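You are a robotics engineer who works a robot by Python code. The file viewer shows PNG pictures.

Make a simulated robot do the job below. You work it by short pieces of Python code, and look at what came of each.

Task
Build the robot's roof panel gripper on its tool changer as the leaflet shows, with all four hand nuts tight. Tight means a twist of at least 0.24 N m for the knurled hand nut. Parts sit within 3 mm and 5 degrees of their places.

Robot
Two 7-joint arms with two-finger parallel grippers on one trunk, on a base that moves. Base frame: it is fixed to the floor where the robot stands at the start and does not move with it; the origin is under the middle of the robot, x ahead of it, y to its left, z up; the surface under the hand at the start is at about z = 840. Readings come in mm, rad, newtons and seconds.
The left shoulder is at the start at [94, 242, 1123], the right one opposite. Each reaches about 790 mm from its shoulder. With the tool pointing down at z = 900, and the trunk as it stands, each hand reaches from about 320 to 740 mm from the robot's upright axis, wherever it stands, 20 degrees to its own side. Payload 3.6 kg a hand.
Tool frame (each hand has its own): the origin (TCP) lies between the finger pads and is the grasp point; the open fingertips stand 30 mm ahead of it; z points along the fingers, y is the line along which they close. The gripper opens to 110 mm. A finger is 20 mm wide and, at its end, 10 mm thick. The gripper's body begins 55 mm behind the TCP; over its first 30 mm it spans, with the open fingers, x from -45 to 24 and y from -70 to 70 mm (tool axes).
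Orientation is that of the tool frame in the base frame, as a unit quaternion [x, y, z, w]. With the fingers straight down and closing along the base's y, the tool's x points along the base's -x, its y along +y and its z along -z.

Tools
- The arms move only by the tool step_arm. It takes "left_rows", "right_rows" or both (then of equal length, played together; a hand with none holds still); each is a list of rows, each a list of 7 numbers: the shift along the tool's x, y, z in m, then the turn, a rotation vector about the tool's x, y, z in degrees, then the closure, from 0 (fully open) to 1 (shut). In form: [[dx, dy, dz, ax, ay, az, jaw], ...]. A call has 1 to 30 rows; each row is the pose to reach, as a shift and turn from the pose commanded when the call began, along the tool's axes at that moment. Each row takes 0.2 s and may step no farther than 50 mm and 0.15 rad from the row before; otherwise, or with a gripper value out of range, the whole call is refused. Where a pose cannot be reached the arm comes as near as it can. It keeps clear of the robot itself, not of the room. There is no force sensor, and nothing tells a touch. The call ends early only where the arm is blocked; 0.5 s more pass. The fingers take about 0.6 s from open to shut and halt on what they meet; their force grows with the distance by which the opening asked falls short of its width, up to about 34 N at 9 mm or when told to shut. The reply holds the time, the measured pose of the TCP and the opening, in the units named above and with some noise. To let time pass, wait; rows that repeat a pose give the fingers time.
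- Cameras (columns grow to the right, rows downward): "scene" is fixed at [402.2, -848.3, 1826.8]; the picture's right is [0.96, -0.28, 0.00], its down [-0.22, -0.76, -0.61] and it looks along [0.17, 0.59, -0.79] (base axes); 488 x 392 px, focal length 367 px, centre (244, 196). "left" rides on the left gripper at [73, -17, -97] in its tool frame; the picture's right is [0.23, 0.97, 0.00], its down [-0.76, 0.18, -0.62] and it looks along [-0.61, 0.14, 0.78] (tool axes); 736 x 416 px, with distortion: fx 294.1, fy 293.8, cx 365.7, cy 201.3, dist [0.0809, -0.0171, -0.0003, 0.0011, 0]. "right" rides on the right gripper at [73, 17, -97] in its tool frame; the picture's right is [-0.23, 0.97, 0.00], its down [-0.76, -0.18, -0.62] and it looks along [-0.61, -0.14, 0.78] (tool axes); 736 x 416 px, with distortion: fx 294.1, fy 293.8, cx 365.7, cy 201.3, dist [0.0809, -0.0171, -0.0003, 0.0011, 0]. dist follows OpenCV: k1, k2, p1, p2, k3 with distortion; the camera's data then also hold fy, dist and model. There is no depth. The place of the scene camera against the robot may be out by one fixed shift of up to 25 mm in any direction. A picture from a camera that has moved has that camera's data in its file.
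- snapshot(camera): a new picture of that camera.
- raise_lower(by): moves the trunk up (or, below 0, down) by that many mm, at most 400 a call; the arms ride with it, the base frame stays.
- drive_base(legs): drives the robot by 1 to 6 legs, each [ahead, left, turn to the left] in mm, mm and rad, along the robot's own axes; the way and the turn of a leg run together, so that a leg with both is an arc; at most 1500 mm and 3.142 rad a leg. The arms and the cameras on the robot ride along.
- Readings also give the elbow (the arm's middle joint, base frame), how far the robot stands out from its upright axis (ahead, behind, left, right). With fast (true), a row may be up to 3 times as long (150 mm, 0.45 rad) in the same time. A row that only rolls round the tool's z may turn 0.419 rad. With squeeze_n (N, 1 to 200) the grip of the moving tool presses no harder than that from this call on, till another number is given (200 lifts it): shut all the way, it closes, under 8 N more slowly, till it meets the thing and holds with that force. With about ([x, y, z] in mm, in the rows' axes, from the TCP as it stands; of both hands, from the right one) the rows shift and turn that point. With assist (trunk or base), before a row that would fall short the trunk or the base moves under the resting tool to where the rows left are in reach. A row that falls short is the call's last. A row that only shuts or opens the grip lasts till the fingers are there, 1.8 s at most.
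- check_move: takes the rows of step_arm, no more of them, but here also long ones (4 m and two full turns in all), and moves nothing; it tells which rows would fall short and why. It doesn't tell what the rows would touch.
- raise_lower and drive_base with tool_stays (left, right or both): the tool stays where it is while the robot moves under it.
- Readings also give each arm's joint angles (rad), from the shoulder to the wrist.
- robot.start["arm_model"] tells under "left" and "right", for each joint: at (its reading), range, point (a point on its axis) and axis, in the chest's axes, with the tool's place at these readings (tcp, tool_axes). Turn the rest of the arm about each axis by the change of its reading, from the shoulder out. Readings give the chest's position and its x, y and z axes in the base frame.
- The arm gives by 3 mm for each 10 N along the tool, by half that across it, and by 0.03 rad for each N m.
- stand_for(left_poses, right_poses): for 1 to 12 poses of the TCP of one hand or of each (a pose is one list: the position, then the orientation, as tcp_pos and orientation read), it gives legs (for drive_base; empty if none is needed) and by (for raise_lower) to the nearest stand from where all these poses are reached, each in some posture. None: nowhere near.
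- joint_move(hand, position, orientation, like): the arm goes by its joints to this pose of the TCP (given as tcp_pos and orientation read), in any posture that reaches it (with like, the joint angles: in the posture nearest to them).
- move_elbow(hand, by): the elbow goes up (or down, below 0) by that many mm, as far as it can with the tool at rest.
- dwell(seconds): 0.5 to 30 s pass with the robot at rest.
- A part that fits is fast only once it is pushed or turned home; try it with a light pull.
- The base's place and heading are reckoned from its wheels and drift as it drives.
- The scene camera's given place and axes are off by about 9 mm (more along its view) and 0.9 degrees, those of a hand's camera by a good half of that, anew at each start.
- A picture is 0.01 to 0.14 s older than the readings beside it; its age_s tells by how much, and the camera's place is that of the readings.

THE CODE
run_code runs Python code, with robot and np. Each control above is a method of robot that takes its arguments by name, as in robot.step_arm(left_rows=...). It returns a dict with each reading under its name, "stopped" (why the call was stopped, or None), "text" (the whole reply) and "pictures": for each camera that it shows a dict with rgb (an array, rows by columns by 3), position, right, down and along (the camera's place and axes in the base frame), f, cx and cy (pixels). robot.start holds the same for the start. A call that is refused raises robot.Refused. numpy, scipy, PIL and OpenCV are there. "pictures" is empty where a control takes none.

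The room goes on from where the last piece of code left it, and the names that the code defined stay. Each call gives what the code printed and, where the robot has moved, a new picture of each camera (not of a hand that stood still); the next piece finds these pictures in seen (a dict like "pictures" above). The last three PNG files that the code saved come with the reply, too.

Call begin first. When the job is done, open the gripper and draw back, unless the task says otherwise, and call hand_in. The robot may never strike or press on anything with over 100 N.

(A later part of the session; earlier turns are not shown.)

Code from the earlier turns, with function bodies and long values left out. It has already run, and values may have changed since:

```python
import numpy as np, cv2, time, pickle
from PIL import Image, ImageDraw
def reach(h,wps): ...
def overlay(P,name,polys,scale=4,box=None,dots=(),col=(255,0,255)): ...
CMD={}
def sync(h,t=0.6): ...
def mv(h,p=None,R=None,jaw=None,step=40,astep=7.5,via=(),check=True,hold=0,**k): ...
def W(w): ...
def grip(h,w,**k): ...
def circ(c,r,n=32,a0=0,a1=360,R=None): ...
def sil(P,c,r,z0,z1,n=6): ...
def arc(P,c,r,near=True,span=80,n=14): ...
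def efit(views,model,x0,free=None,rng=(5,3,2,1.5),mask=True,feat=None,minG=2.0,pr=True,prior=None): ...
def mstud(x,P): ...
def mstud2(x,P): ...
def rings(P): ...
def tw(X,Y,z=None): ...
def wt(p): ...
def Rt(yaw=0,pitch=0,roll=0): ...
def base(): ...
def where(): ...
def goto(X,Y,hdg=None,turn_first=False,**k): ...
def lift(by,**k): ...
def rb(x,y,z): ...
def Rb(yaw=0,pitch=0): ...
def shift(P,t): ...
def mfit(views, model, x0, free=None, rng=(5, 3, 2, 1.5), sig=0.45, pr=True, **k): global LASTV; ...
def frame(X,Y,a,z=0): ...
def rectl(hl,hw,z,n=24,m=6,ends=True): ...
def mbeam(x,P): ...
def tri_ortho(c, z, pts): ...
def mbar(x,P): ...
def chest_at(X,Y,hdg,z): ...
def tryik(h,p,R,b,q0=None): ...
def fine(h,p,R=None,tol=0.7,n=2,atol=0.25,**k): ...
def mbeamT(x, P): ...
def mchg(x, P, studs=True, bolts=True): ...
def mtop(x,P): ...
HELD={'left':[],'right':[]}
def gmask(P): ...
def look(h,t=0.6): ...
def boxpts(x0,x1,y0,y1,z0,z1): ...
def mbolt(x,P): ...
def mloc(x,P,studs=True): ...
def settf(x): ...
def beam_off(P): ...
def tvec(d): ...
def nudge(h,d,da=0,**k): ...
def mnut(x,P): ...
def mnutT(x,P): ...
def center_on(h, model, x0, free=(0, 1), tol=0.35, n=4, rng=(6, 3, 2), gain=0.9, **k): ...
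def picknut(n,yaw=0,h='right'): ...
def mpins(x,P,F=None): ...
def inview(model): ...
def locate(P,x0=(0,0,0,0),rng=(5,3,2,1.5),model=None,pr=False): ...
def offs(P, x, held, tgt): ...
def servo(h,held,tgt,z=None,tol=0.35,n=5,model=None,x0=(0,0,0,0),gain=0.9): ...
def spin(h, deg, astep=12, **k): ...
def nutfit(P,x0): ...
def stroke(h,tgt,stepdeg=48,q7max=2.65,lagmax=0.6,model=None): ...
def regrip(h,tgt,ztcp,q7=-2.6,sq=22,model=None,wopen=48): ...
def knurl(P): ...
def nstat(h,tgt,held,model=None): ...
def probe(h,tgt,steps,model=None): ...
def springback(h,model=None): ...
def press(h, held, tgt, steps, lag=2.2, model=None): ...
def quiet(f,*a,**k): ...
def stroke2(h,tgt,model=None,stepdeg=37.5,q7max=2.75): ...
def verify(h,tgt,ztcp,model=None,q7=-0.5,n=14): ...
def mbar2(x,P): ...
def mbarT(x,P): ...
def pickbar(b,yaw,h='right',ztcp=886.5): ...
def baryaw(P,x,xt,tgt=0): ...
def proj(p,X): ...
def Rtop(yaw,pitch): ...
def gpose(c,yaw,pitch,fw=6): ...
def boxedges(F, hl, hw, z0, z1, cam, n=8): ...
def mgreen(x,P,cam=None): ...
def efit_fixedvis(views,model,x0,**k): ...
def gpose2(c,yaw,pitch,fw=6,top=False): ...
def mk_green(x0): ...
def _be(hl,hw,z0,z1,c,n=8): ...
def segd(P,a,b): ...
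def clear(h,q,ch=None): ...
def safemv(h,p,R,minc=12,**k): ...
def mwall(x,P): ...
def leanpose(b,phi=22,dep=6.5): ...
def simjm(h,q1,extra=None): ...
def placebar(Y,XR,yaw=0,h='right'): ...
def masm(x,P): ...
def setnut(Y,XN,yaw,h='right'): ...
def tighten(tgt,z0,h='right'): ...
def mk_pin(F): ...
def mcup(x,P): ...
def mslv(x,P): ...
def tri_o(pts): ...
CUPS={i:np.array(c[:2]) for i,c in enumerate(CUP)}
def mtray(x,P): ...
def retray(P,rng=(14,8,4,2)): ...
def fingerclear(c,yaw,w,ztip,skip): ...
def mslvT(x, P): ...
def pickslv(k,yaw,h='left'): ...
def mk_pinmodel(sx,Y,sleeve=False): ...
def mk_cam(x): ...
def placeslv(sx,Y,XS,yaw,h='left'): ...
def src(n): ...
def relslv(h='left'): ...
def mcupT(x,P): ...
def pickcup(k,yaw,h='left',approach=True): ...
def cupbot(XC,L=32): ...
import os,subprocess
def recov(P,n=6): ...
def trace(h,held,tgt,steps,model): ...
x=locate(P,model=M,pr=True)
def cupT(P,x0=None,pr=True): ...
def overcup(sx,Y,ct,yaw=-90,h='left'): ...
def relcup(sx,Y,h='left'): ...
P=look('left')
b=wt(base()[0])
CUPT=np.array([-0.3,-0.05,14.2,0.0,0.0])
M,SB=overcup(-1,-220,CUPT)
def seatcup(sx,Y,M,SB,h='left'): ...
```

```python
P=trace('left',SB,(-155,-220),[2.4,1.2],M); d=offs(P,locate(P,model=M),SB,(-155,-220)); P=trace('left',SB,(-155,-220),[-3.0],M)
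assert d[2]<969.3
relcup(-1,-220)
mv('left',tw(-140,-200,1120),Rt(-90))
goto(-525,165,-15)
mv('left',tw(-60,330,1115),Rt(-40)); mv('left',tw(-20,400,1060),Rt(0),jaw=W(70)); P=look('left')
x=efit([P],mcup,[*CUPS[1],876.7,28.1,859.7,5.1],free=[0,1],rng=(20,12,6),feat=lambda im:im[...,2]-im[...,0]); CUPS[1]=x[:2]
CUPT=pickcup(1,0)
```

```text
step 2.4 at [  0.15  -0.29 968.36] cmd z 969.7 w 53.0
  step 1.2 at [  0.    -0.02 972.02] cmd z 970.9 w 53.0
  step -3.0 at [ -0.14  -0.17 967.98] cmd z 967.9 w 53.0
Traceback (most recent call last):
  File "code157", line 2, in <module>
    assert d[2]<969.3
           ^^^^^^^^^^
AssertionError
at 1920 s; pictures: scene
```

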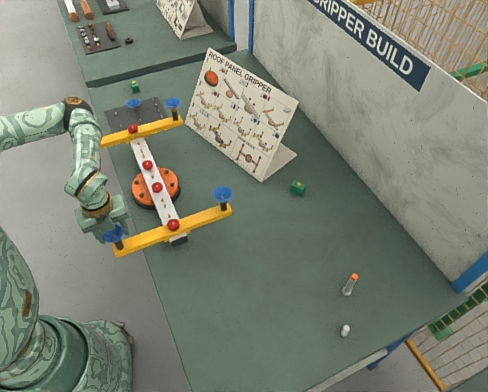

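```python
T3=(-155,-220)
print('up'); P=trace('left',SB,T3,[1.2]*6,M)
print('reversals'); P=trace('left',SB,T3,[-1.2,-1.2,1.2,1.2,1.2,-1.2,-1.2],M)
print('down'); P=trace('left',SB,T3,[-1.2]*6+[-1.5,-1.5,-1.5],M)
```

```text
up
  step 1.2 at [ -0.1   -0.03 969.32] cmd z 969.1 w 53.0
  step 1.2 at [ -0.01  -0.17 971.26] cmd z 970.3 w 53.0
  step 1.2 at [ -0.01  -0.17 971.59] cmd z 971.5 w 53.0
  step 1.2 at [  0.1   -0.19 973.65] cmd z 972.7 w 53.0
  step 1.2 at [  0.25  -0.36 974.98] cmd z 973.9 w 53.0
  step 1.2 at [  0.32  -0.56 975.43] cmd z 975.1 w 53.0
reversals
  step -1.2 at [  0.1   -0.49 975.14] cmd z 973.9 w 53.0
  step -1.2 at [ -0.    -0.29 974.97] cmd z 972.7 w 53.0
  step 1.2 at [ -0.03  -0.17 975.09] cmd z 973.9 w 53.0
  step 1.2 at [  0.16  -0.52 976.38] cmd z 975.1 w 53.0
  step 1.2 at [  0.55  -0.93 977.83] cmd z 976.3 w 53.0
  step -1.2 at [  0.35  -0.57 975.91] cmd z 975.1 w 53.0
  step -1.2 at [  0.52  -0.53 975.57] cmd z 973.9 w 53.0
down
  step -1.2 at [  0.58  -0.66 973.07] cmd z 972.7 w 53.0
  step -1.2 at [  0.04  -0.31 971.46] cmd z 971.5 w 53.0
  step -1.2 at [  0.39  -0.49 971.  ] cmd z 970.3 w 53.0
  step -1.2 at [ -0.    -0.28 970.58] cmd z 969.1 w 53.0
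  step -1.2 at [ -0.12  -0.25 969.21] cmd z 967.9 w 53.0
  step -1.2 at [  0.18  -0.29 968.38] cmd z 966.7 w 53.0
  step -1.5 at [  0.2   -0.33 968.3 ] cmd z 965.2 w 53.0
  step -1.5 at [  0.18  -0.33 968.24] cmd z 963.7 w 53.0
  step -1.5 at [  0.16  -0.28 968.28] cmd z 962.2 w 53.0
at 1941 s; pictures: scene
```

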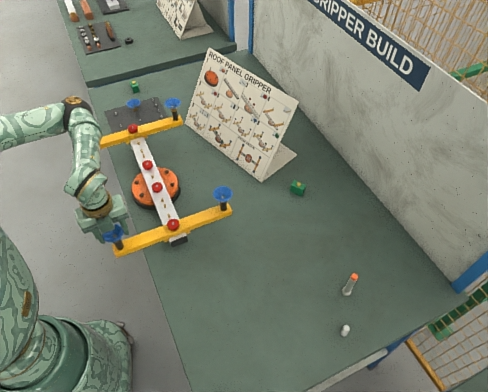

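```python
P=trace('left',SB,T3,[5.0,1.2,1.1],M); d=offs(P,locate(P,model=M),SB,T3); P=trace('left',SB,T3,[-2.5],M)
assert d[2]<968.8
relcup(-1,-220)
mv('left',tw(-140,-200,1120),Rt(-90))
goto(-525,165,-15)
mv('left',tw(-60,330,1115),Rt(-40)); mv('left',tw(-20,400,1060),Rt(0),jaw=W(70)); P=look('left')
x=efit([P],mcup,[*CUPS[1],876.7,28.1,859.7,5.1],free=[0,1],rng=(20,12,6),feat=lambda im:im[...,2]-im[...,0]); CUPS[1]=x[:2]
CUPT=pickcup(1,0)
```

```text
step 5.0 at [  0.22  -0.29 968.4 ] cmd z 967.2 w 53.0
  step 1.2 at [  0.27  -0.31 968.43] cmd z 968.4 w 53.0
  step 1.1 at [  0.23  -0.19 968.49] cmd z 969.5 w 53.0
  step -2.5 at [  0.24  -0.26 968.4 ] cmd z 967.0 w 53.0
fit [-153.68 -220.04 1000.12   28.1   984.      5.1 ] n 64 / 64 mad 0.19 px
base T [-531.2  165.5] hdg -15.1 chest z 1264.1
  left T [-141.4  240.  1120.3] ypr [-90.6   0.    0.2] w 72.1 q [ 1.58  0.81 -1.31  2.24  2.43 -2.2   0.89] elbow T [-136.  523. 1249.]
  right T [-277.8 -239.4 1129. ] ypr [104.9  -0.1   0.1] w 109.8 q [ 1.7   1.32 -1.4   2.24 -2.17  2.14  1.24] elbow T [-520. -394. 1273.]
fit [ 41.22 440.08 876.7   28.1  859.7    5.1 ] n 64 / 64 mad 0.21 px
fit [ 40.03 440.22 876.7   28.1  859.7    5.1 ] n 64 / 64 mad 0.45 px
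  off [ 0.81 -0.67] part [ 40.8 440.2 876.7] tcp z 913.5
  off [ 0.03 -0.54] part [ 40.  439.7 876.7] tcp z 914.5
  off [ 0.27 -0.43] part [ 40.8 439.7 876.7] tcp z 892.6
  off [-0.06 -0.32] part [ 40.8 439.7 876.7] tcp z 892.2
w 54.4
on tray
fit [ 0.4  -0.06 14.81 -0.05 -0.24] n 67 / 88 mad 0.16 px
fit [ 0.3  -0.07 14.89 -0.08 -0.05] n 67 / 88 mad 0.24 px
at 1971 s; pictures: scene, right, left, b.png, a.png
```

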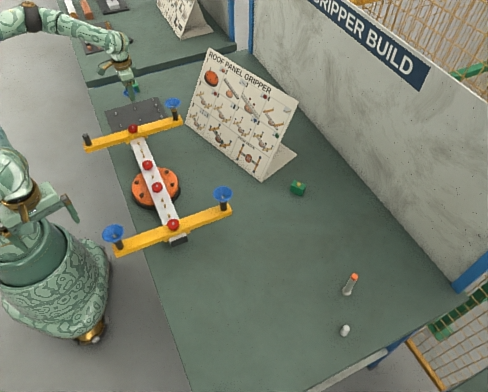

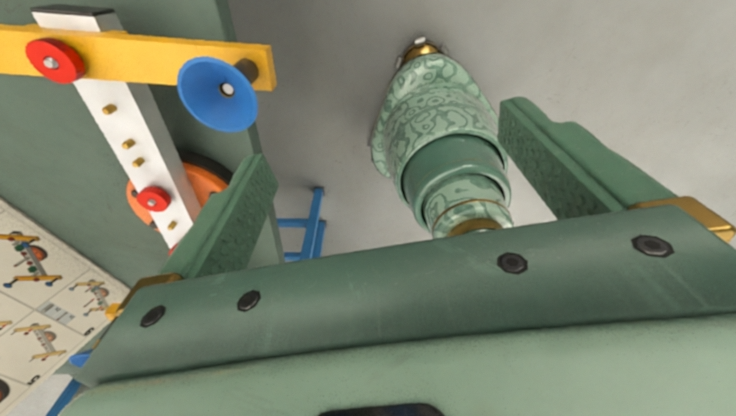

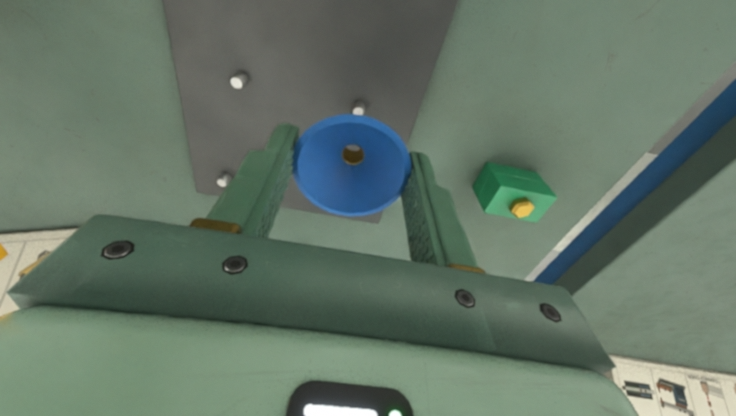

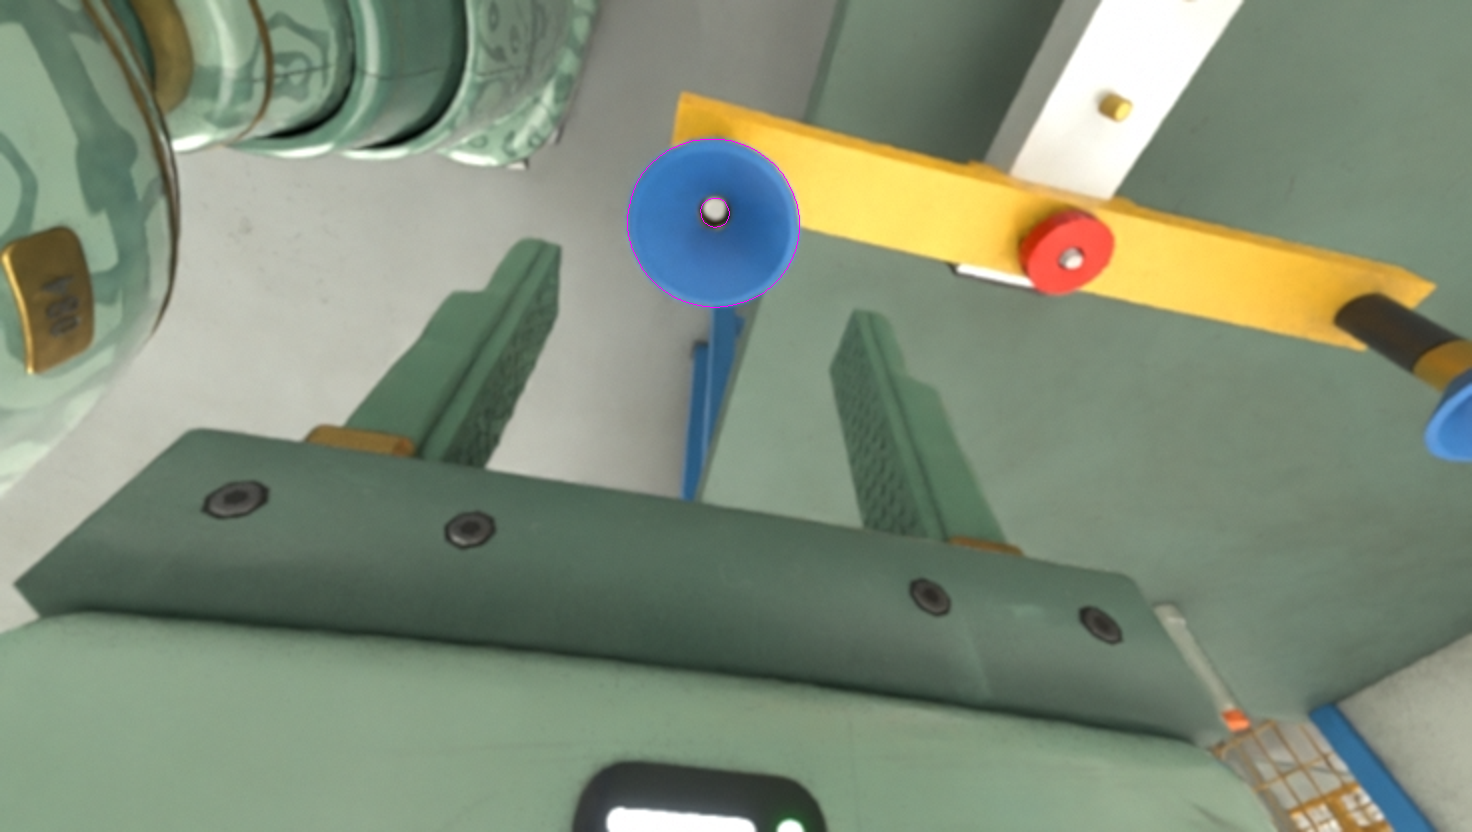

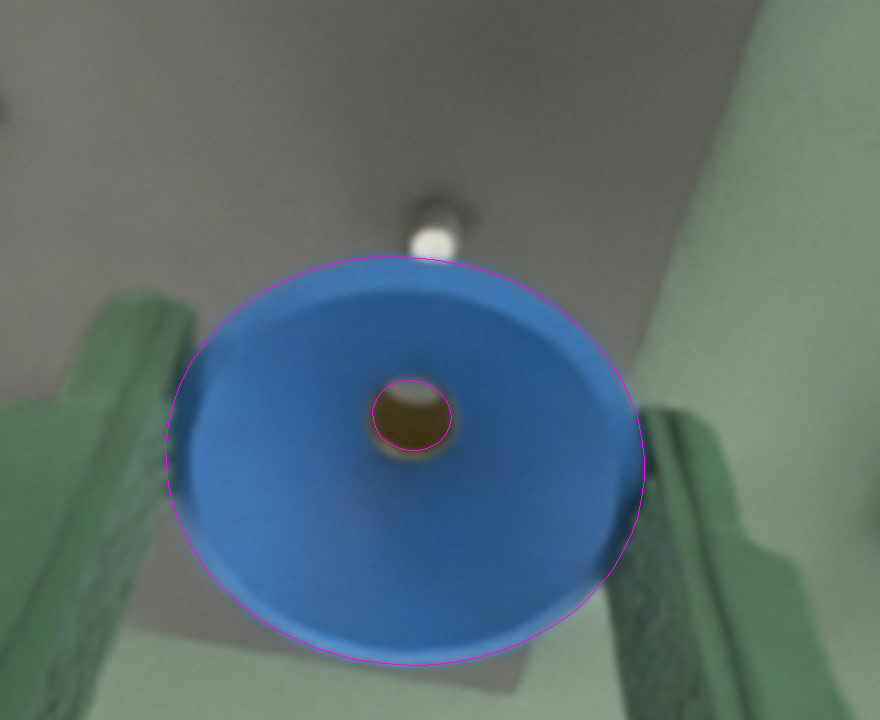

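```python
sync('left'); mv('left',tw(40,440,1110),Rt(0)); mv('left',tw(-157,228,1105),Rt(-90))
M,SB=overcup(-1,220,CUPT)
ok=seatcup(-1,220,M,SB); where()
```

```text
fit [-6.62 -1.49 -0.44  1.8 ] n 192 / 194 mad 0.21 px
TF {'o': array([327.954, -23.421]), 'a': np.float64(7.083707899157559)}
fit [ 0.32  0.06 14.86  0.09 -0.24] n 66 / 88 mad 0.34 px
bottom [ 0.562 -0.005 46.475]
  off [  2.32   0.61 986.63] asm [ 0.06 -0.08  0.05  0.37]
  off [ -0.55  -0.33 985.55] asm [ 0.19  0.19  0.05 -0.24]
  off [  0.47  -0.67 985.22] asm [-0.07  0.18  0.1   0.59]
  off [ -0.61  -0.23 985.18] asm [-0.16  0.06  0.05  0.58]
  off [ -0.21  -0.36 984.7 ] asm [-0.13  0.09  0.07  0.55]
  at [  0.54  -0.7  983.69] behind 1.0 tilt [ 0.19 -0.03  0.18] asm [0.1 0.  0.1 0. ]
  at [  0.92  -0.9  981.23] behind 0.5 tilt [ 0.14 -0.07  0.18] asm [-0.4 -0.   0.   0.3]
  at [  0.78  -0.72 979.08] behind 0.4 tilt [ 0.17 -0.    0.15] asm [-0.8 -0.2 -0.   0.4]
  at [  0.68  -0.79 977.76] behind 0.7 tilt [ 0.22 -0.01  0.19] asm [ 0.  -0.2  0.   0.1]
  at [  0.34  -0.65 975.44] behind 0.4 tilt [0.25 0.13 0.17] asm [-0.9 -0.2  0.   0.3]
  at [  0.31  -0.61 974.19] behind 1.1 tilt [0.2  0.05 0.17] asm [-1.  -0.2  0.1 -0.4]
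  at [  0.27  -0.62 971.81] behind 0.4 tilt [ 0.25 -0.04  0.14] asm [-0.8  0.   0.   0.3]
  at [  0.29  -0.72 969.38] behind -0.6 tilt [ 0.29 -0.04  0.19] asm [-0.2 -0.3  0.1 -0.1]
  at [  0.32  -0.66 968.19] behind 0.3 tilt [ 0.24 -0.    0.17] asm [-0.4  0.   0.1  0.5]
  at [ -0.05  -0.49 968.35] behind 2.0 tilt [0.17 0.06 0.18] asm [-0.4  0.   0.1  0.6]
  at [ -0.03  -0.53 968.31] behind 3.4 tilt [0.19 0.07 0.2 ] asm [-0.2  0.   0.1  0.5]
  step 3.4293232379649226 at [ -0.01  -0.38 968.47] cmd z 968.8 w 54.4
  step 1.2 at [ -0.01  -0.35 968.45] cmd z 970.0 w 54.4
  step 1.2 at [  0.31  -0.44 972.48] cmd z 971.2 w 54.4
fast False
  step -2.4 at [ -0.17  -0.26 969.87] cmd z 968.8 w 54.4
  step -2 at [  0.13  -0.02 967.98] cmd z 966.8 w 54.4
  step 2 at [  0.11   0.03 968.87] cmd z 968.8 w 54.4
base T [-525.9  162.9] hdg -14.6 chest z 1264.8
  left T [-155.3  218.  1016.1] ypr [-89.9  -0.2   0. ] w 54.4 q [ 1.3   0.73 -1.39  2.25  2.04 -2.09  0.87] elbow T [-137.  505. 1178.]
  right T [-269.3 -238.4 1128.6] ypr [105.3  -0.1   0.1] w 109.8 q [ 1.7   1.32 -1.4   2.24 -2.17  2.14  1.24] elbow T [-510. -397. 1273.]
at 2001 s; pictures: scene, left, a.png
```

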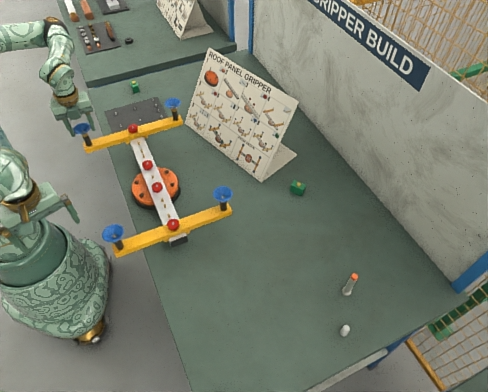

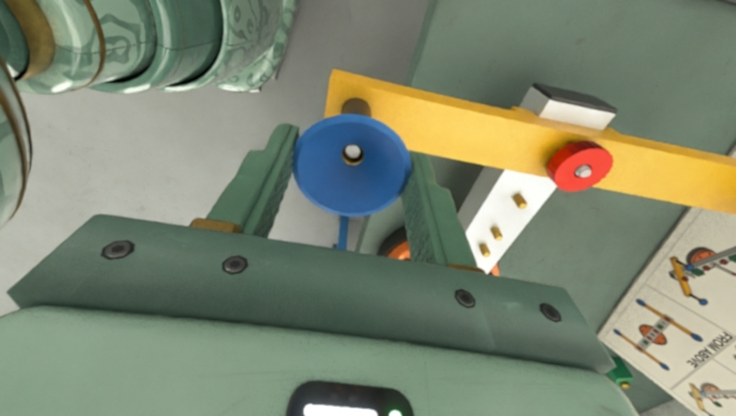

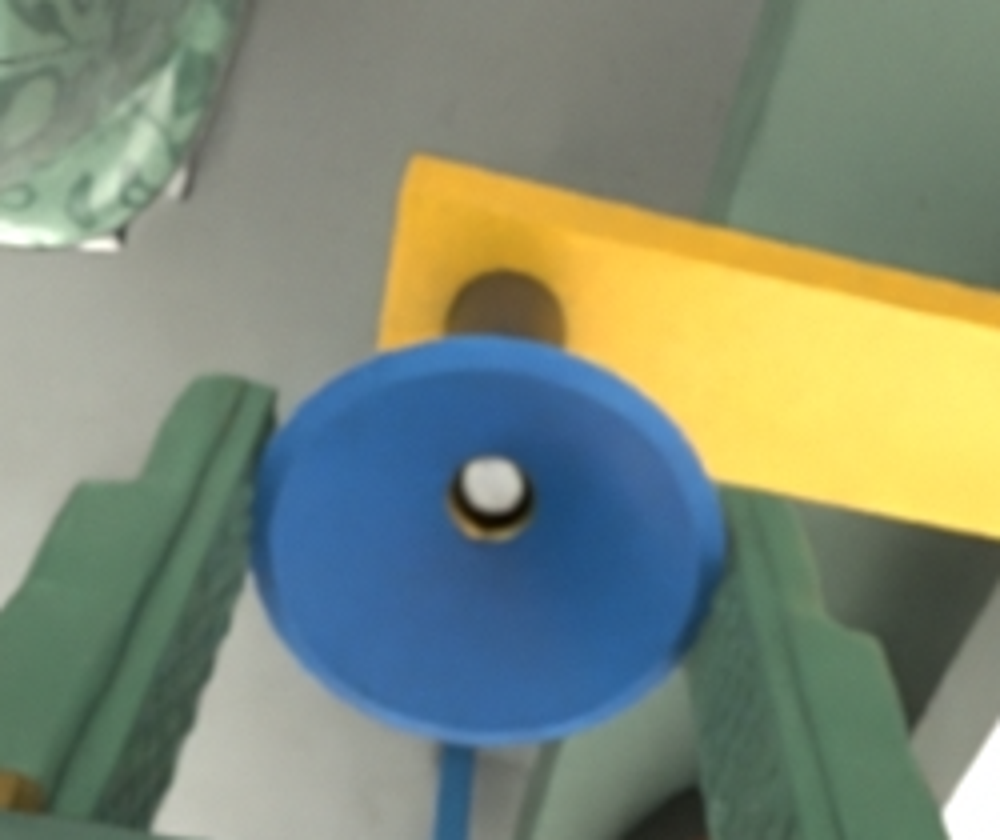

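```python
T4=(-155,220)
P=trace('left',SB,T4,[-2,-2,-1.5],M); print('pull'); P=trace('left',SB,T4,[4.2,1.0,1.0],M); d=offs(P,locate(P,model=M),SB,T4); P=trace('left',SB,T4,[-2.5],M)
```

```text
step -2 at [  0.26  -0.26 967.75] cmd z 966.8 w 54.4
  step -2 at [  0.1   -0.06 967.81] cmd z 964.8 w 54.4
  step -1.5 at [  0.16  -0.13 967.7 ] cmd z 963.3 w 54.4
pull
  step 4.2 at [  0.29  -0.19 967.76] cmd z 967.5 w 54.4
  step 1.0 at [  0.35  -0.31 969.26] cmd z 968.5 w 54.4
  step 1.0 at [  0.33  -0.35 969.63] cmd z 969.5 w 54.4
  step -2.5 at [  0.36  -0.34 968.58] cmd z 967.0 w 54.4
at 2008 s; pictures: scene
```

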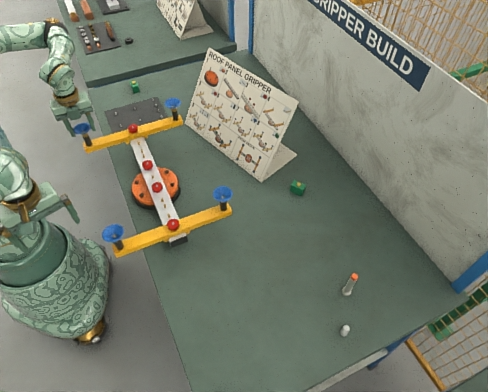

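```python
P=trace('left',SB,T4,[3,3,3.5],M); print('down'); P=trace('left',SB,T4,[-3,-3,-2,-2,-1.5,-1.5],M); print('pull'); P=trace('left',SB,T4,[4.0,1.0,1.0],M); d=offs(P,locate(P,model=M),SB,T4); P=trace('left',SB,T4,[-2.2],M)
```

```text
step 3 at [ -0.06  -0.1  970.01] cmd z 970.0 w 54.4
  step 3 at [ -0.06   0.13 973.67] cmd z 973.0 w 54.4
  step 3.5 at [  0.05   0.36 977.04] cmd z 976.5 w 54.4
down
  step -3 at [  0.29   0.1  974.34] cmd z 973.5 w 54.4
  step -3 at [  0.31   0.14 971.58] cmd z 970.5 w 54.4
  step -2 at [ -0.19  -0.24 968.74] cmd z 968.5 w 54.4
  step -2 at [ -0.07  -0.35 968.31] cmd z 966.5 w 54.4
  step -1.5 at [ -0.06  -0.33 968.29] cmd z 965.0 w 54.4
  step -1.5 at [ -0.08  -0.47 968.17] cmd z 963.5 w 54.4
pull
  step 4.0 at [ -0.08  -0.38 968.31] cmd z 967.5 w 54.4
  step 1.0 at [ -0.06  -0.35 968.32] cmd z 968.5 w 54.4
  step 1.0 at [ -0.    -0.35 968.4 ] cmd z 969.5 w 54.4
  step -2.2 at [ -0.03  -0.39 968.31] cmd z 967.3 w 54.4
at 2021 s; pictures: scene
```

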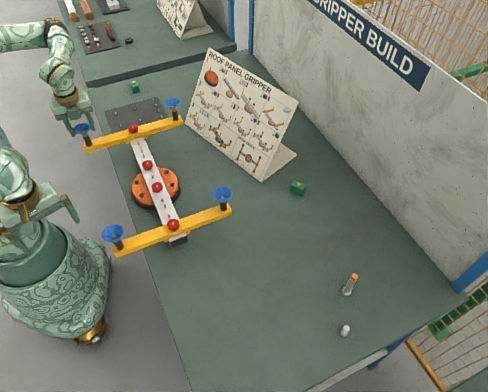

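```python
relcup(-1,220); mv('left',tw(-140,240,1120),Rt(-90)); where()
```

```text
fit [-154.64  219.5   999.75   28.1   984.      5.1 ] n 64 / 64 mad 0.21 px
base T [-525.9  162.9] hdg -14.6 chest z 1263.5
  left T [-139.9  238.6 1119.8] ypr [-90.    0.1   0.4] w 72.4 q [ 1.6   0.8  -1.33  2.25  2.42 -2.18  0.9 ] elbow T [-134.  525. 1256.]
  right T [-268.6 -238.9 1130.2] ypr [105.3  -0.1   0.1] w 109.8 q [ 1.7   1.32 -1.4   2.24 -2.17  2.14  1.25] elbow T [-510. -397. 1273.]
at 2024 s; pictures: scene, left, b.png
```

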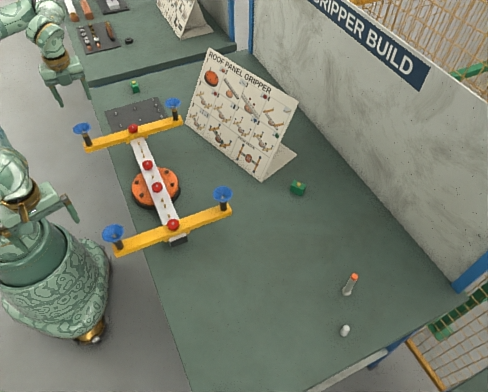

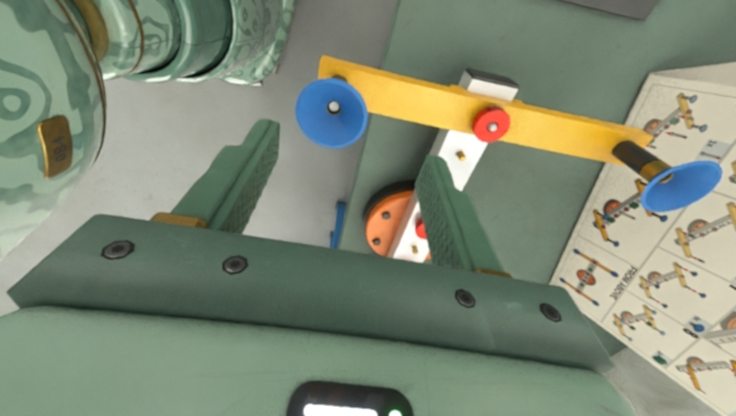

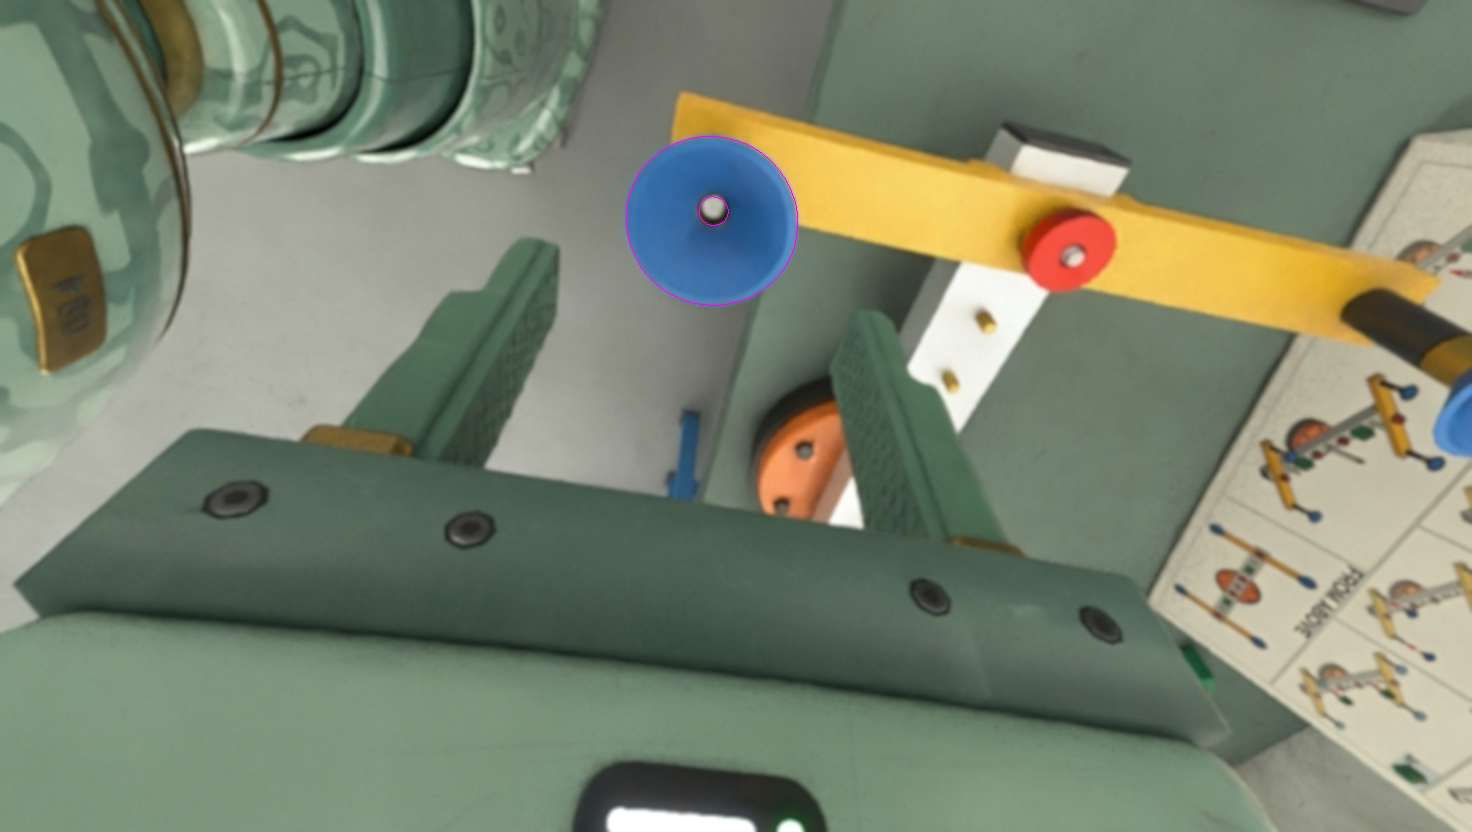

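```python
r=sorted(os.listdir('/workdir/runs')); print(len(r),r[:5],r[-5:]); print([x for x in r if '121' in x])
p=sorted(os.listdir('/workdir/pics')); print(len(p),p[:5],p[-5:])
```

```text
1 ['start0'] ['start0']
[]
0 [] []
at 2024 s; pictures: none, as the robot has not moved
```

```python
def regripcup(sx,Y,yaw=-90,h='left'):
    mv(h,tw(sx*155,Y,1085),Rt(yaw),jaw=W(70)); P=sync(h); P['occ']=[]
    x=efit([P],mcup,[sx*155,Y,1000.2,28.1,983.5,5.1],free=[0,1],rng=(14,8,4,2),feat=lambda im:im[...,2]-im[...,0])
    P=fine(h,tw(x[0],x[1],1040),Rt(yaw),step=15,n=1,tol=1.0); P,x=center_on(h,mcup,x,tol=0.9,n=2,rng=(3,2)); CMD[h]=P['tool']
    mv(h,tw(x[0],x[1],1015.5),Rt(yaw),step=8)
    P,x=center_on(h,mcup,x,tol=0.5,n=3,rng=(3,2))
    print('w',grip(h,0,squeeze_n=200)); P=look(h); xt=cupT(P)
    HELD[h]=[np.vstack([circ([xt[0],xt[1],xt[2]],29,24),circ([xt[0],xt[1],xt[2]+32],11,16)])]
    return xt
CUPT=regripcup(-1,220); SB=cupbot(np.r_[CUPT[:3],0,0],31.6); M=mk_pinmodel(-1,220,True)
P=trace('left',SB,T4,[0.01,1,1,1,1,1,3,4,4],M); nudge('left',[0,0,40],step=10); P=look('left'); CUPT=cupT(P); overlay(P,'a.png',[],2)
```

```text
fit [-154.04  219.49 1000.2    28.1   983.5     5.1 ] n 64 / 64 mad 0.17 px
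  off [-1.23 -0.37] part [-155.2  218.7 1000.2] tcp z 1039.5
  off [ 0.16 -0.36] part [-154.6  219.2 1000.2] tcp z 1040.4
  off [-0.06  1.03] part [-154.6  219.2 1000.2] tcp z 1016.0
  off [-0.33 -0.02] part [-155.3  219.2 1000.2] tcp z 1015.4
w 54.6
fit [-0.04  0.01 15.16 -0.25 -0.65] n 67 / 88 mad 0.38 px
  step 0.01 at [ -0.26  -1.24 967.65] cmd z 968.8 w 54.6
  step 1 at [ -0.27  -1.2  967.7 ] cmd z 969.8 w 54.6
  step 1 at [ -0.27  -1.16 967.76] cmd z 970.8 w 54.6
  step 1 at [  0.01  -1.34 972.31] cmd z 971.8 w 54.6
  step 1 at [ -0.42  -0.98 974.04] cmd z 972.8 w 54.6
  step 1 at [ -0.43  -0.99 974.03] cmd z 973.8 w 54.6
  step 3 at [ -0.06  -0.79 976.35] cmd z 976.8 w 54.6
  step 4 at [  0.3   -0.92 980.88] cmd z 980.8 w 54.6
  step 4 at [  0.24  -0.92 985.27] cmd z 984.8 w 54.6
fit [ 0.65  0.12 13.86  0.67 -0.85] n 65 / 88 mad 0.33 px
at 2045 s; pictures: scene, left, a.png
```

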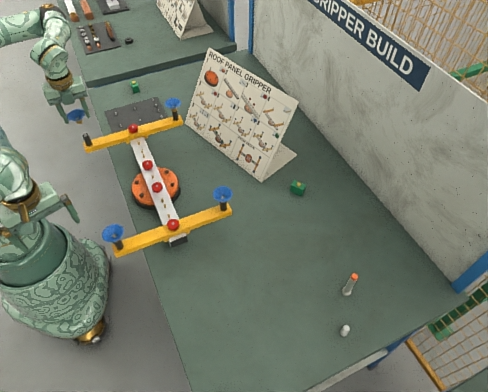

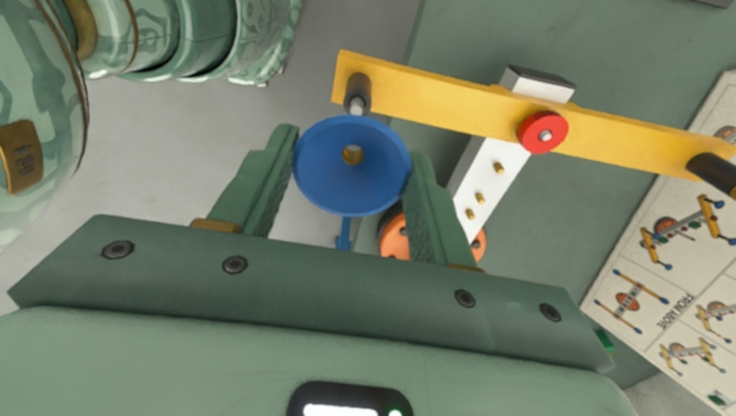

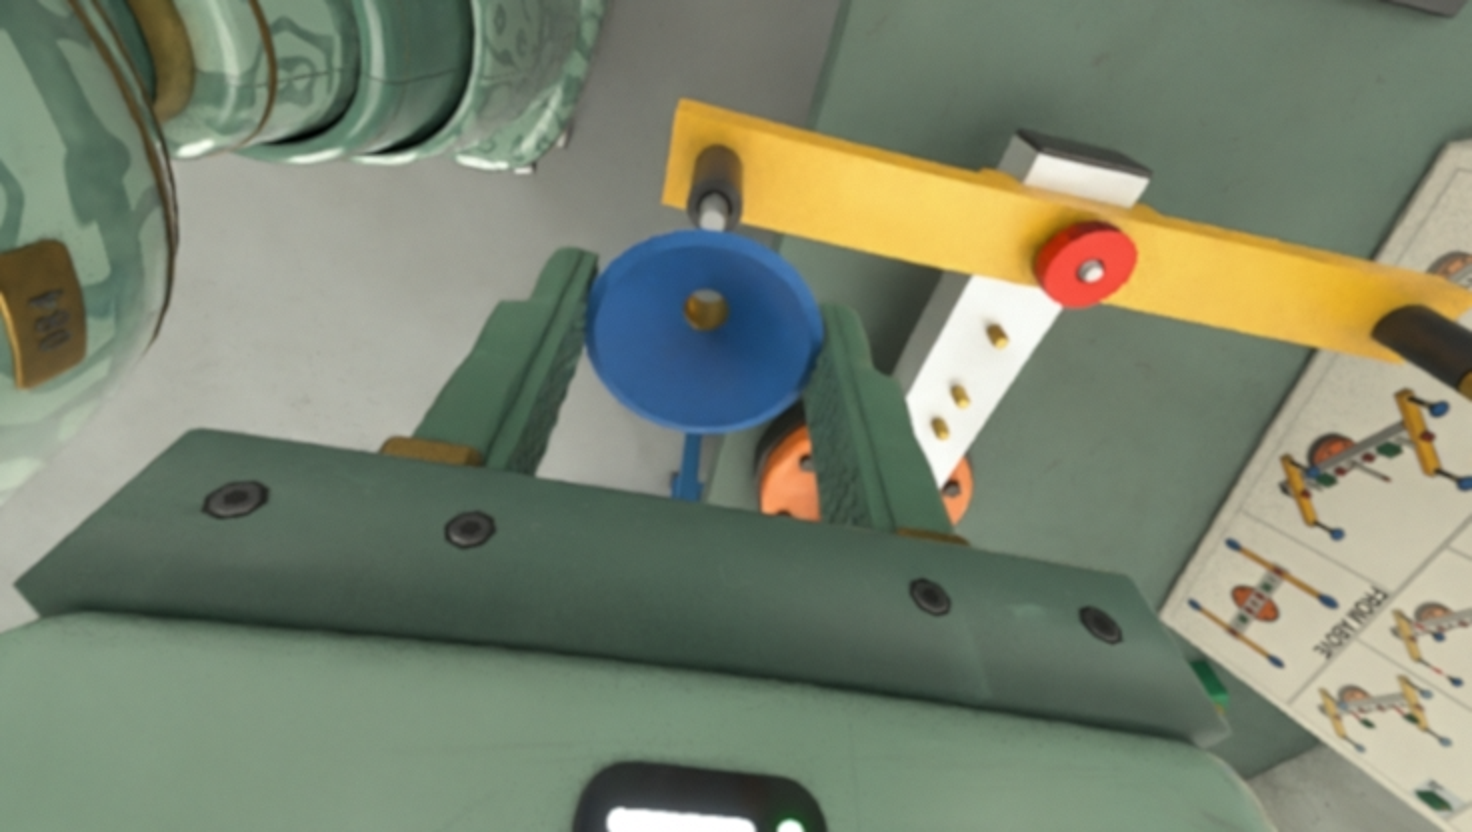

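```python
sync('left'); mv('left',tw(-155,230,1130),Rt(-90)); mv('left',tw(-60,520,1130),Rt(-60))
sync('right'); print(reach('right',[(tw(-170,-60,1130),Rt(105)),(tw(-155,210,1100),Rt(100)),(tw(-155,220,975),Rt(100))]))
mv('right',tw(-170,-60,1130),Rt(105),jaw=W(34)); mv('right',tw(-155,212,1090),Rt(100)); HELD['right']=[]
P=sync('right'); P['occ']=[]; x=locate(P,rng=(12,8,5,3,2),model=M,pr=True); overlay(P,'a.png',M(x,P),2); where()
```

```text
(True, 'every row is in reach')
fit [ 0.   -0.58 -0.02  0.12] n 194 / 194 mad 0.34 px
base T [-525.9  162.9] hdg -14.6 chest z 1263.0
  left T [ -61.   517.5 1129.1] ypr [-60.1  -0.1   0.4] w 54.6 q [ 1.52  1.54 -1.23  1.97  2.41 -2.18  0.41] elbow T [-296.  676. 1268.]
  right T [-155.8  208.8 1088.5] ypr [100.2  -0.    0. ] w 33.7 q [ 1.58 -0.2  -1.44  1.5  -2.38  2.11  2.11] elbow T [-221.  -72. 1241.]
at 2053 s; pictures: scene, right, left, a.png
```

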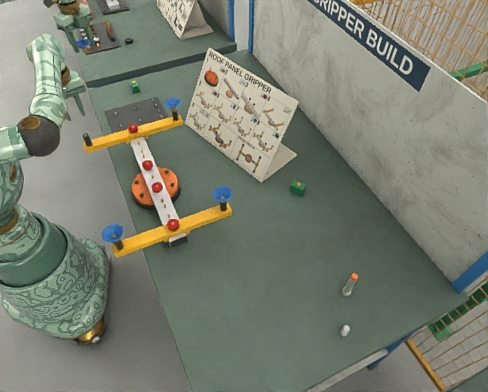

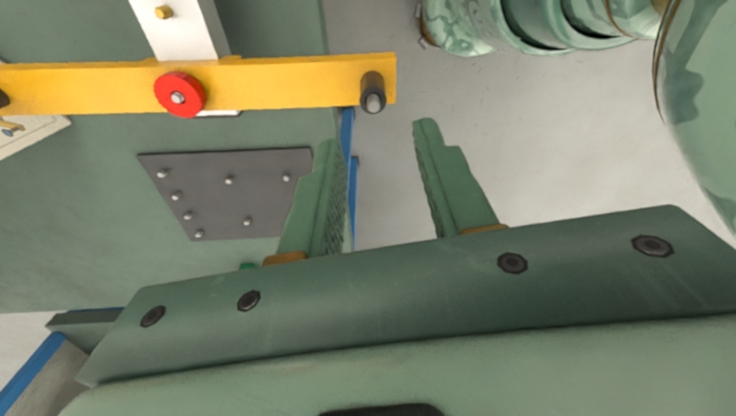

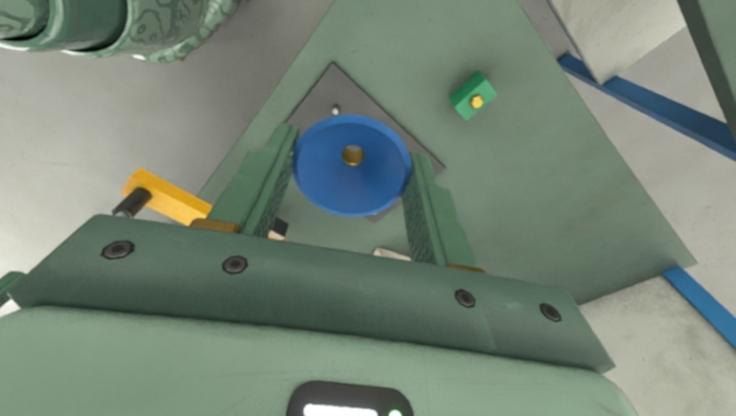

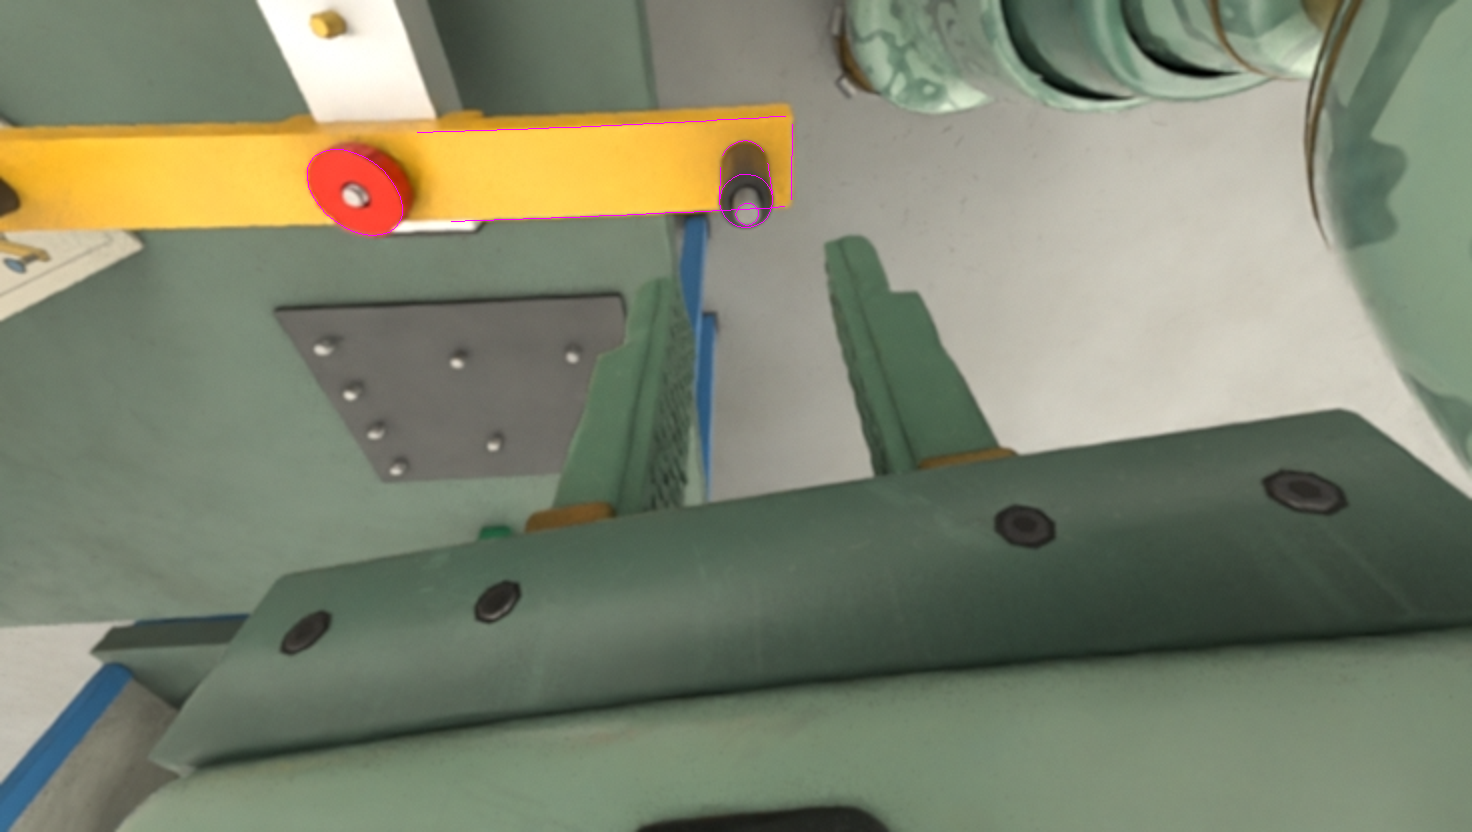

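```python
def testsleeve(sx,Y,yaw,h,M):
    T_=(sx*155,Y)
    fine(h,tw(*T_,1020),Rt(yaw),step=20,n=1,tol=1.2)
    P,x,d=servo(h,np.array([0,0,30.]),T_,z=990,tol=1.0,model=M,n=2)
    nudge(h,[0,0,-45],step=8); SBs=np.array([0,0,45.])
    P,x,d=servo(h,SBs,T_,z=930,tol=0.4,model=M)
    print('w',grip(h,0,squeeze_n=200)); HELD[h]=[np.vstack([circ([0,0,z],10.5,16) for z in(5,45)])]
    return SBs
SBs=testsleeve(-1,220,100,'right',M)
P=trace('right',SBs,T4,[0.01,-1,-1,2,1,1,-2],M); where()
```

```text
off [ -0.63   0.97 987.85] asm [ 1.36 -0.1  -0.04  0.73]
  off [ -0.08   0.49 991.14] asm [ 1.15 -0.43  0.02 -0.27]
  off [  0.39  -0.01 930.31] asm [ 0.63 -0.56 -0.02 -0.13]
w 18.7
  step 0.01 at [ -0.     0.21 930.57] cmd z 932.2 w 18.7
  step -1 at [ -0.05   0.17 930.61] cmd z 931.2 w 18.7
  step -1 at [ -0.04   0.23 930.61] cmd z 930.2 w 18.7
  step 2 at [  0.02  -0.41 931.03] cmd z 932.2 w 18.7
  step 1 at [  0.36  -0.19 932.3 ] cmd z 933.2 w 18.7
  step 1 at [  0.05   0.44 932.83] cmd z 934.2 w 18.7
  step -2 at [  0.18   0.24 930.8 ] cmd z 932.2 w 18.7
base T [-525.9  162.9] hdg -14.6 chest z 1263.1
  left T [ -61.1  517.3 1129.2] ypr [-60.1  -0.1   0.4] w 54.6 q [ 1.52  1.54 -1.23  1.97  2.41 -2.18  0.41] elbow T [-296.  676. 1268.]
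  right T [-154.4  219.7  974.9] ypr [99.7 -0.2  0. ] w 18.7 q [ 1.36 -0.23 -1.59  1.41 -2.48  1.92  2.17] elbow T [-236.  -59. 1174.]
at 2067 s; pictures: scene, right
```

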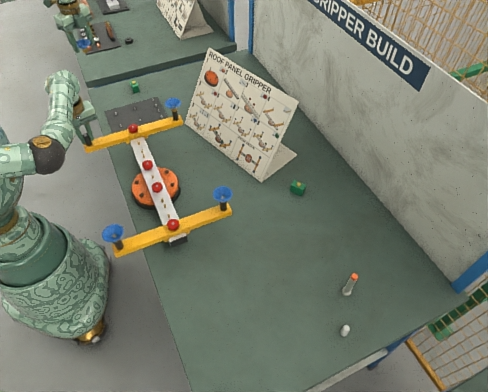

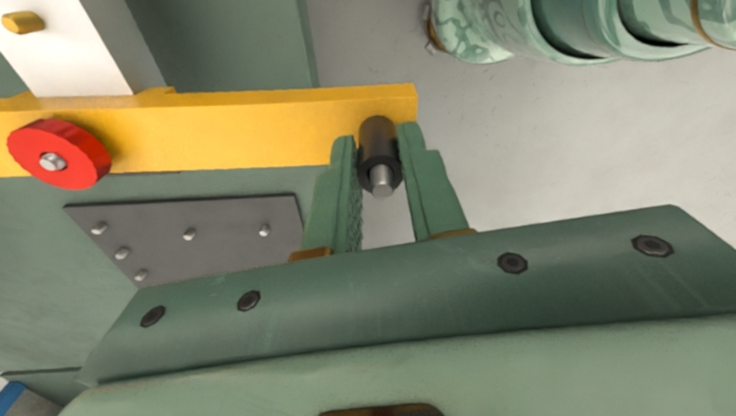

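```python
P=trace('right',SBs,T4,[-2.5,2.0],M); grip('right',34); HELD['right']=[]; nudge('right',[0,0,80],step=15); sync('right')
mv('right',tw(-165,150,1130),Rt(100)); mv('right',rb(350,-320,1130),Rb(120),jaw=W(110))
sync('left'); mv('left',tw(-157,228,1130),Rt(-90)); mv('left',tw(-157,228,1105),Rt(-90))
P=look('left'); CUPT=cupT(P)
M,SB=overcup(-1,220,CUPT)
P,d,L=press('left',SB,T4,[2,2,2,2,2,2,2,1.5,1.5,1.5,1.5,1.5],lag=3.0,model=M); overlay(P,'a.png',[],4,(230,30,480,240))
```

```text
step -2.5 at [  0.07   0.44 930.37] cmd z 929.7 w 18.7
  step 2.0 at [  0.15   0.38 930.38] cmd z 931.7 w 18.7
fit [ 0.48  0.09 14.08  0.49 -0.55] n 66 / 88 mad 0.36 px
fit [-0.5  -0.49 -0.21 -0.2 ] n 194 / 194 mad 0.26 px
TF {'o': array([327.521, -23.972]), 'a': np.float64(6.878105007639062)}
fit [ 0.33  0.13 14.37  0.23 -0.74] n 66 / 88 mad 0.35 px
bottom [ 0.855  0.112 45.825]
  off [ -0.21  -0.2  985.99] asm [-0.12  0.28 -0.12 -0.3 ]
  at [ -0.3   -1.26 983.5 ] behind -0.5 tilt [ 0.    0.   -0.09] asm [ 0.5  0.5 -0.   0. ]
  at [  0.28  -0.81 982.19] behind 0.7 tilt [-0.02  0.04 -0.05] asm [ 0.6  0.6  0.  -0.5]
  at [  0.41  -1.11 979.82] behind 0.3 tilt [ 0.02  0.02 -0.12] asm [-0.3 -0.  -0.1  0.3]
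  at [  0.27  -1.05 978.98] behind 1.5 tilt [-0.02  0.04 -0.16] asm [-0.   0.1 -0.2  0.2]
  at [  0.1   -0.82 977.69] behind 1.9 tilt [ 0.03  0.11 -0.09] asm [-0.4 -1.3 -0.1  0.4]
  at [ -0.06  -0.68 974.65] behind 0.8 tilt [ 0.01  0.11 -0.13] asm [-0.4 -0.1 -0.1  0.7]
  at [  0.02  -0.63 973.17] behind 0.5 tilt [ 0.06  0.08 -0.14] asm [ 0.1 -0.2 -0.1  0.1]
  at [ -0.35  -0.31 971.74] behind 0.6 tilt [-0.06  0.04 -0.1 ] asm [0.2 0.2 0.  0.6]
  at [  0.16  -0.47 969.26] behind -0.4 tilt [-0.02  0.05 -0.16] asm [ 0.6  0.5 -0.1 -0. ]
  at [  0.13  -0.56 968.06] behind 0.3 tilt [ 0.01  0.08 -0.12] asm [0.2 0.4 0.  0.3]
  at [  0.06  -0.35 968.09] behind 1.8 tilt [-0.07  0.29 -0.06] asm [0.4 0.3 0.  0.1]
  at [  0.06  -0.36 968.04] behind 3.3 tilt [-0.06  0.27 -0.05] asm [0.4 0.3 0.  0.2]
at 2094 s; pictures: scene, right, left, a.png
```

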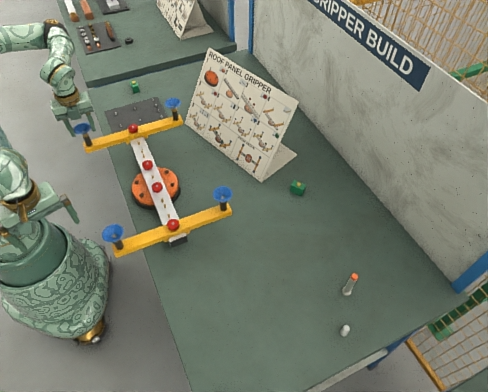

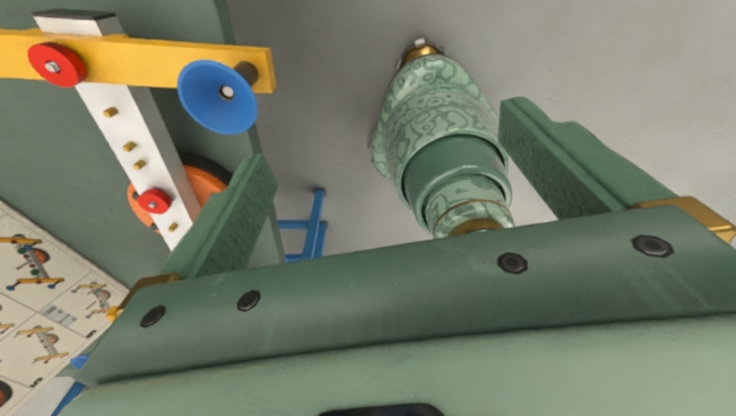

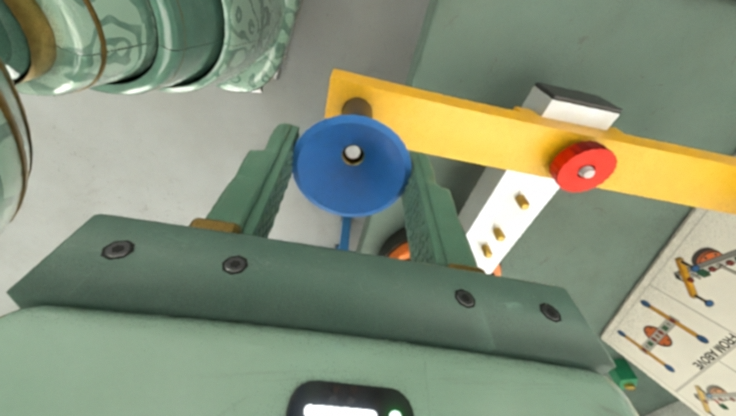

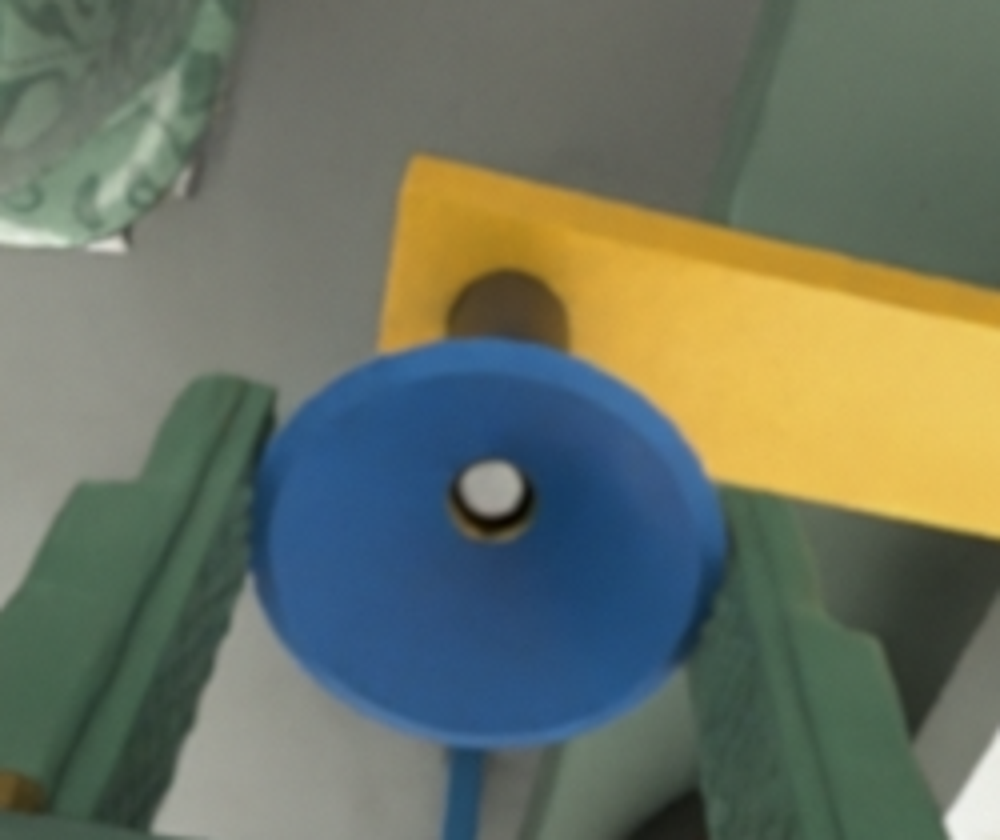

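```python
P=trace('left',SB,T4,[3.3,1.0,0.9],M); d2=offs(P,locate(P,model=M),SB,T4); P=trace('left',SB,T4,[-2.1],M)
assert d2[2]<968.5
relcup(-1,220); mv('left',tw(-140,240,1120),Rt(-90)); where()
```

```text
step 3.3 at [ -0.18  -0.24 968.51] cmd z 968.8 w 54.6
  step 1.0 at [ -0.17  -0.23 968.62] cmd z 969.8 w 54.6
  step 0.9 at [ -0.17  -0.17 968.63] cmd z 970.7 w 54.6
  step -2.1 at [ -0.21  -0.29 968.46] cmd z 968.6 w 54.6
Traceback (most recent call last):
  File "code170", line 2, in <module>
    assert d2[2]<968.5
           ^^^^^^^^^^^
AssertionError
at 2098 s; pictures: scene
```

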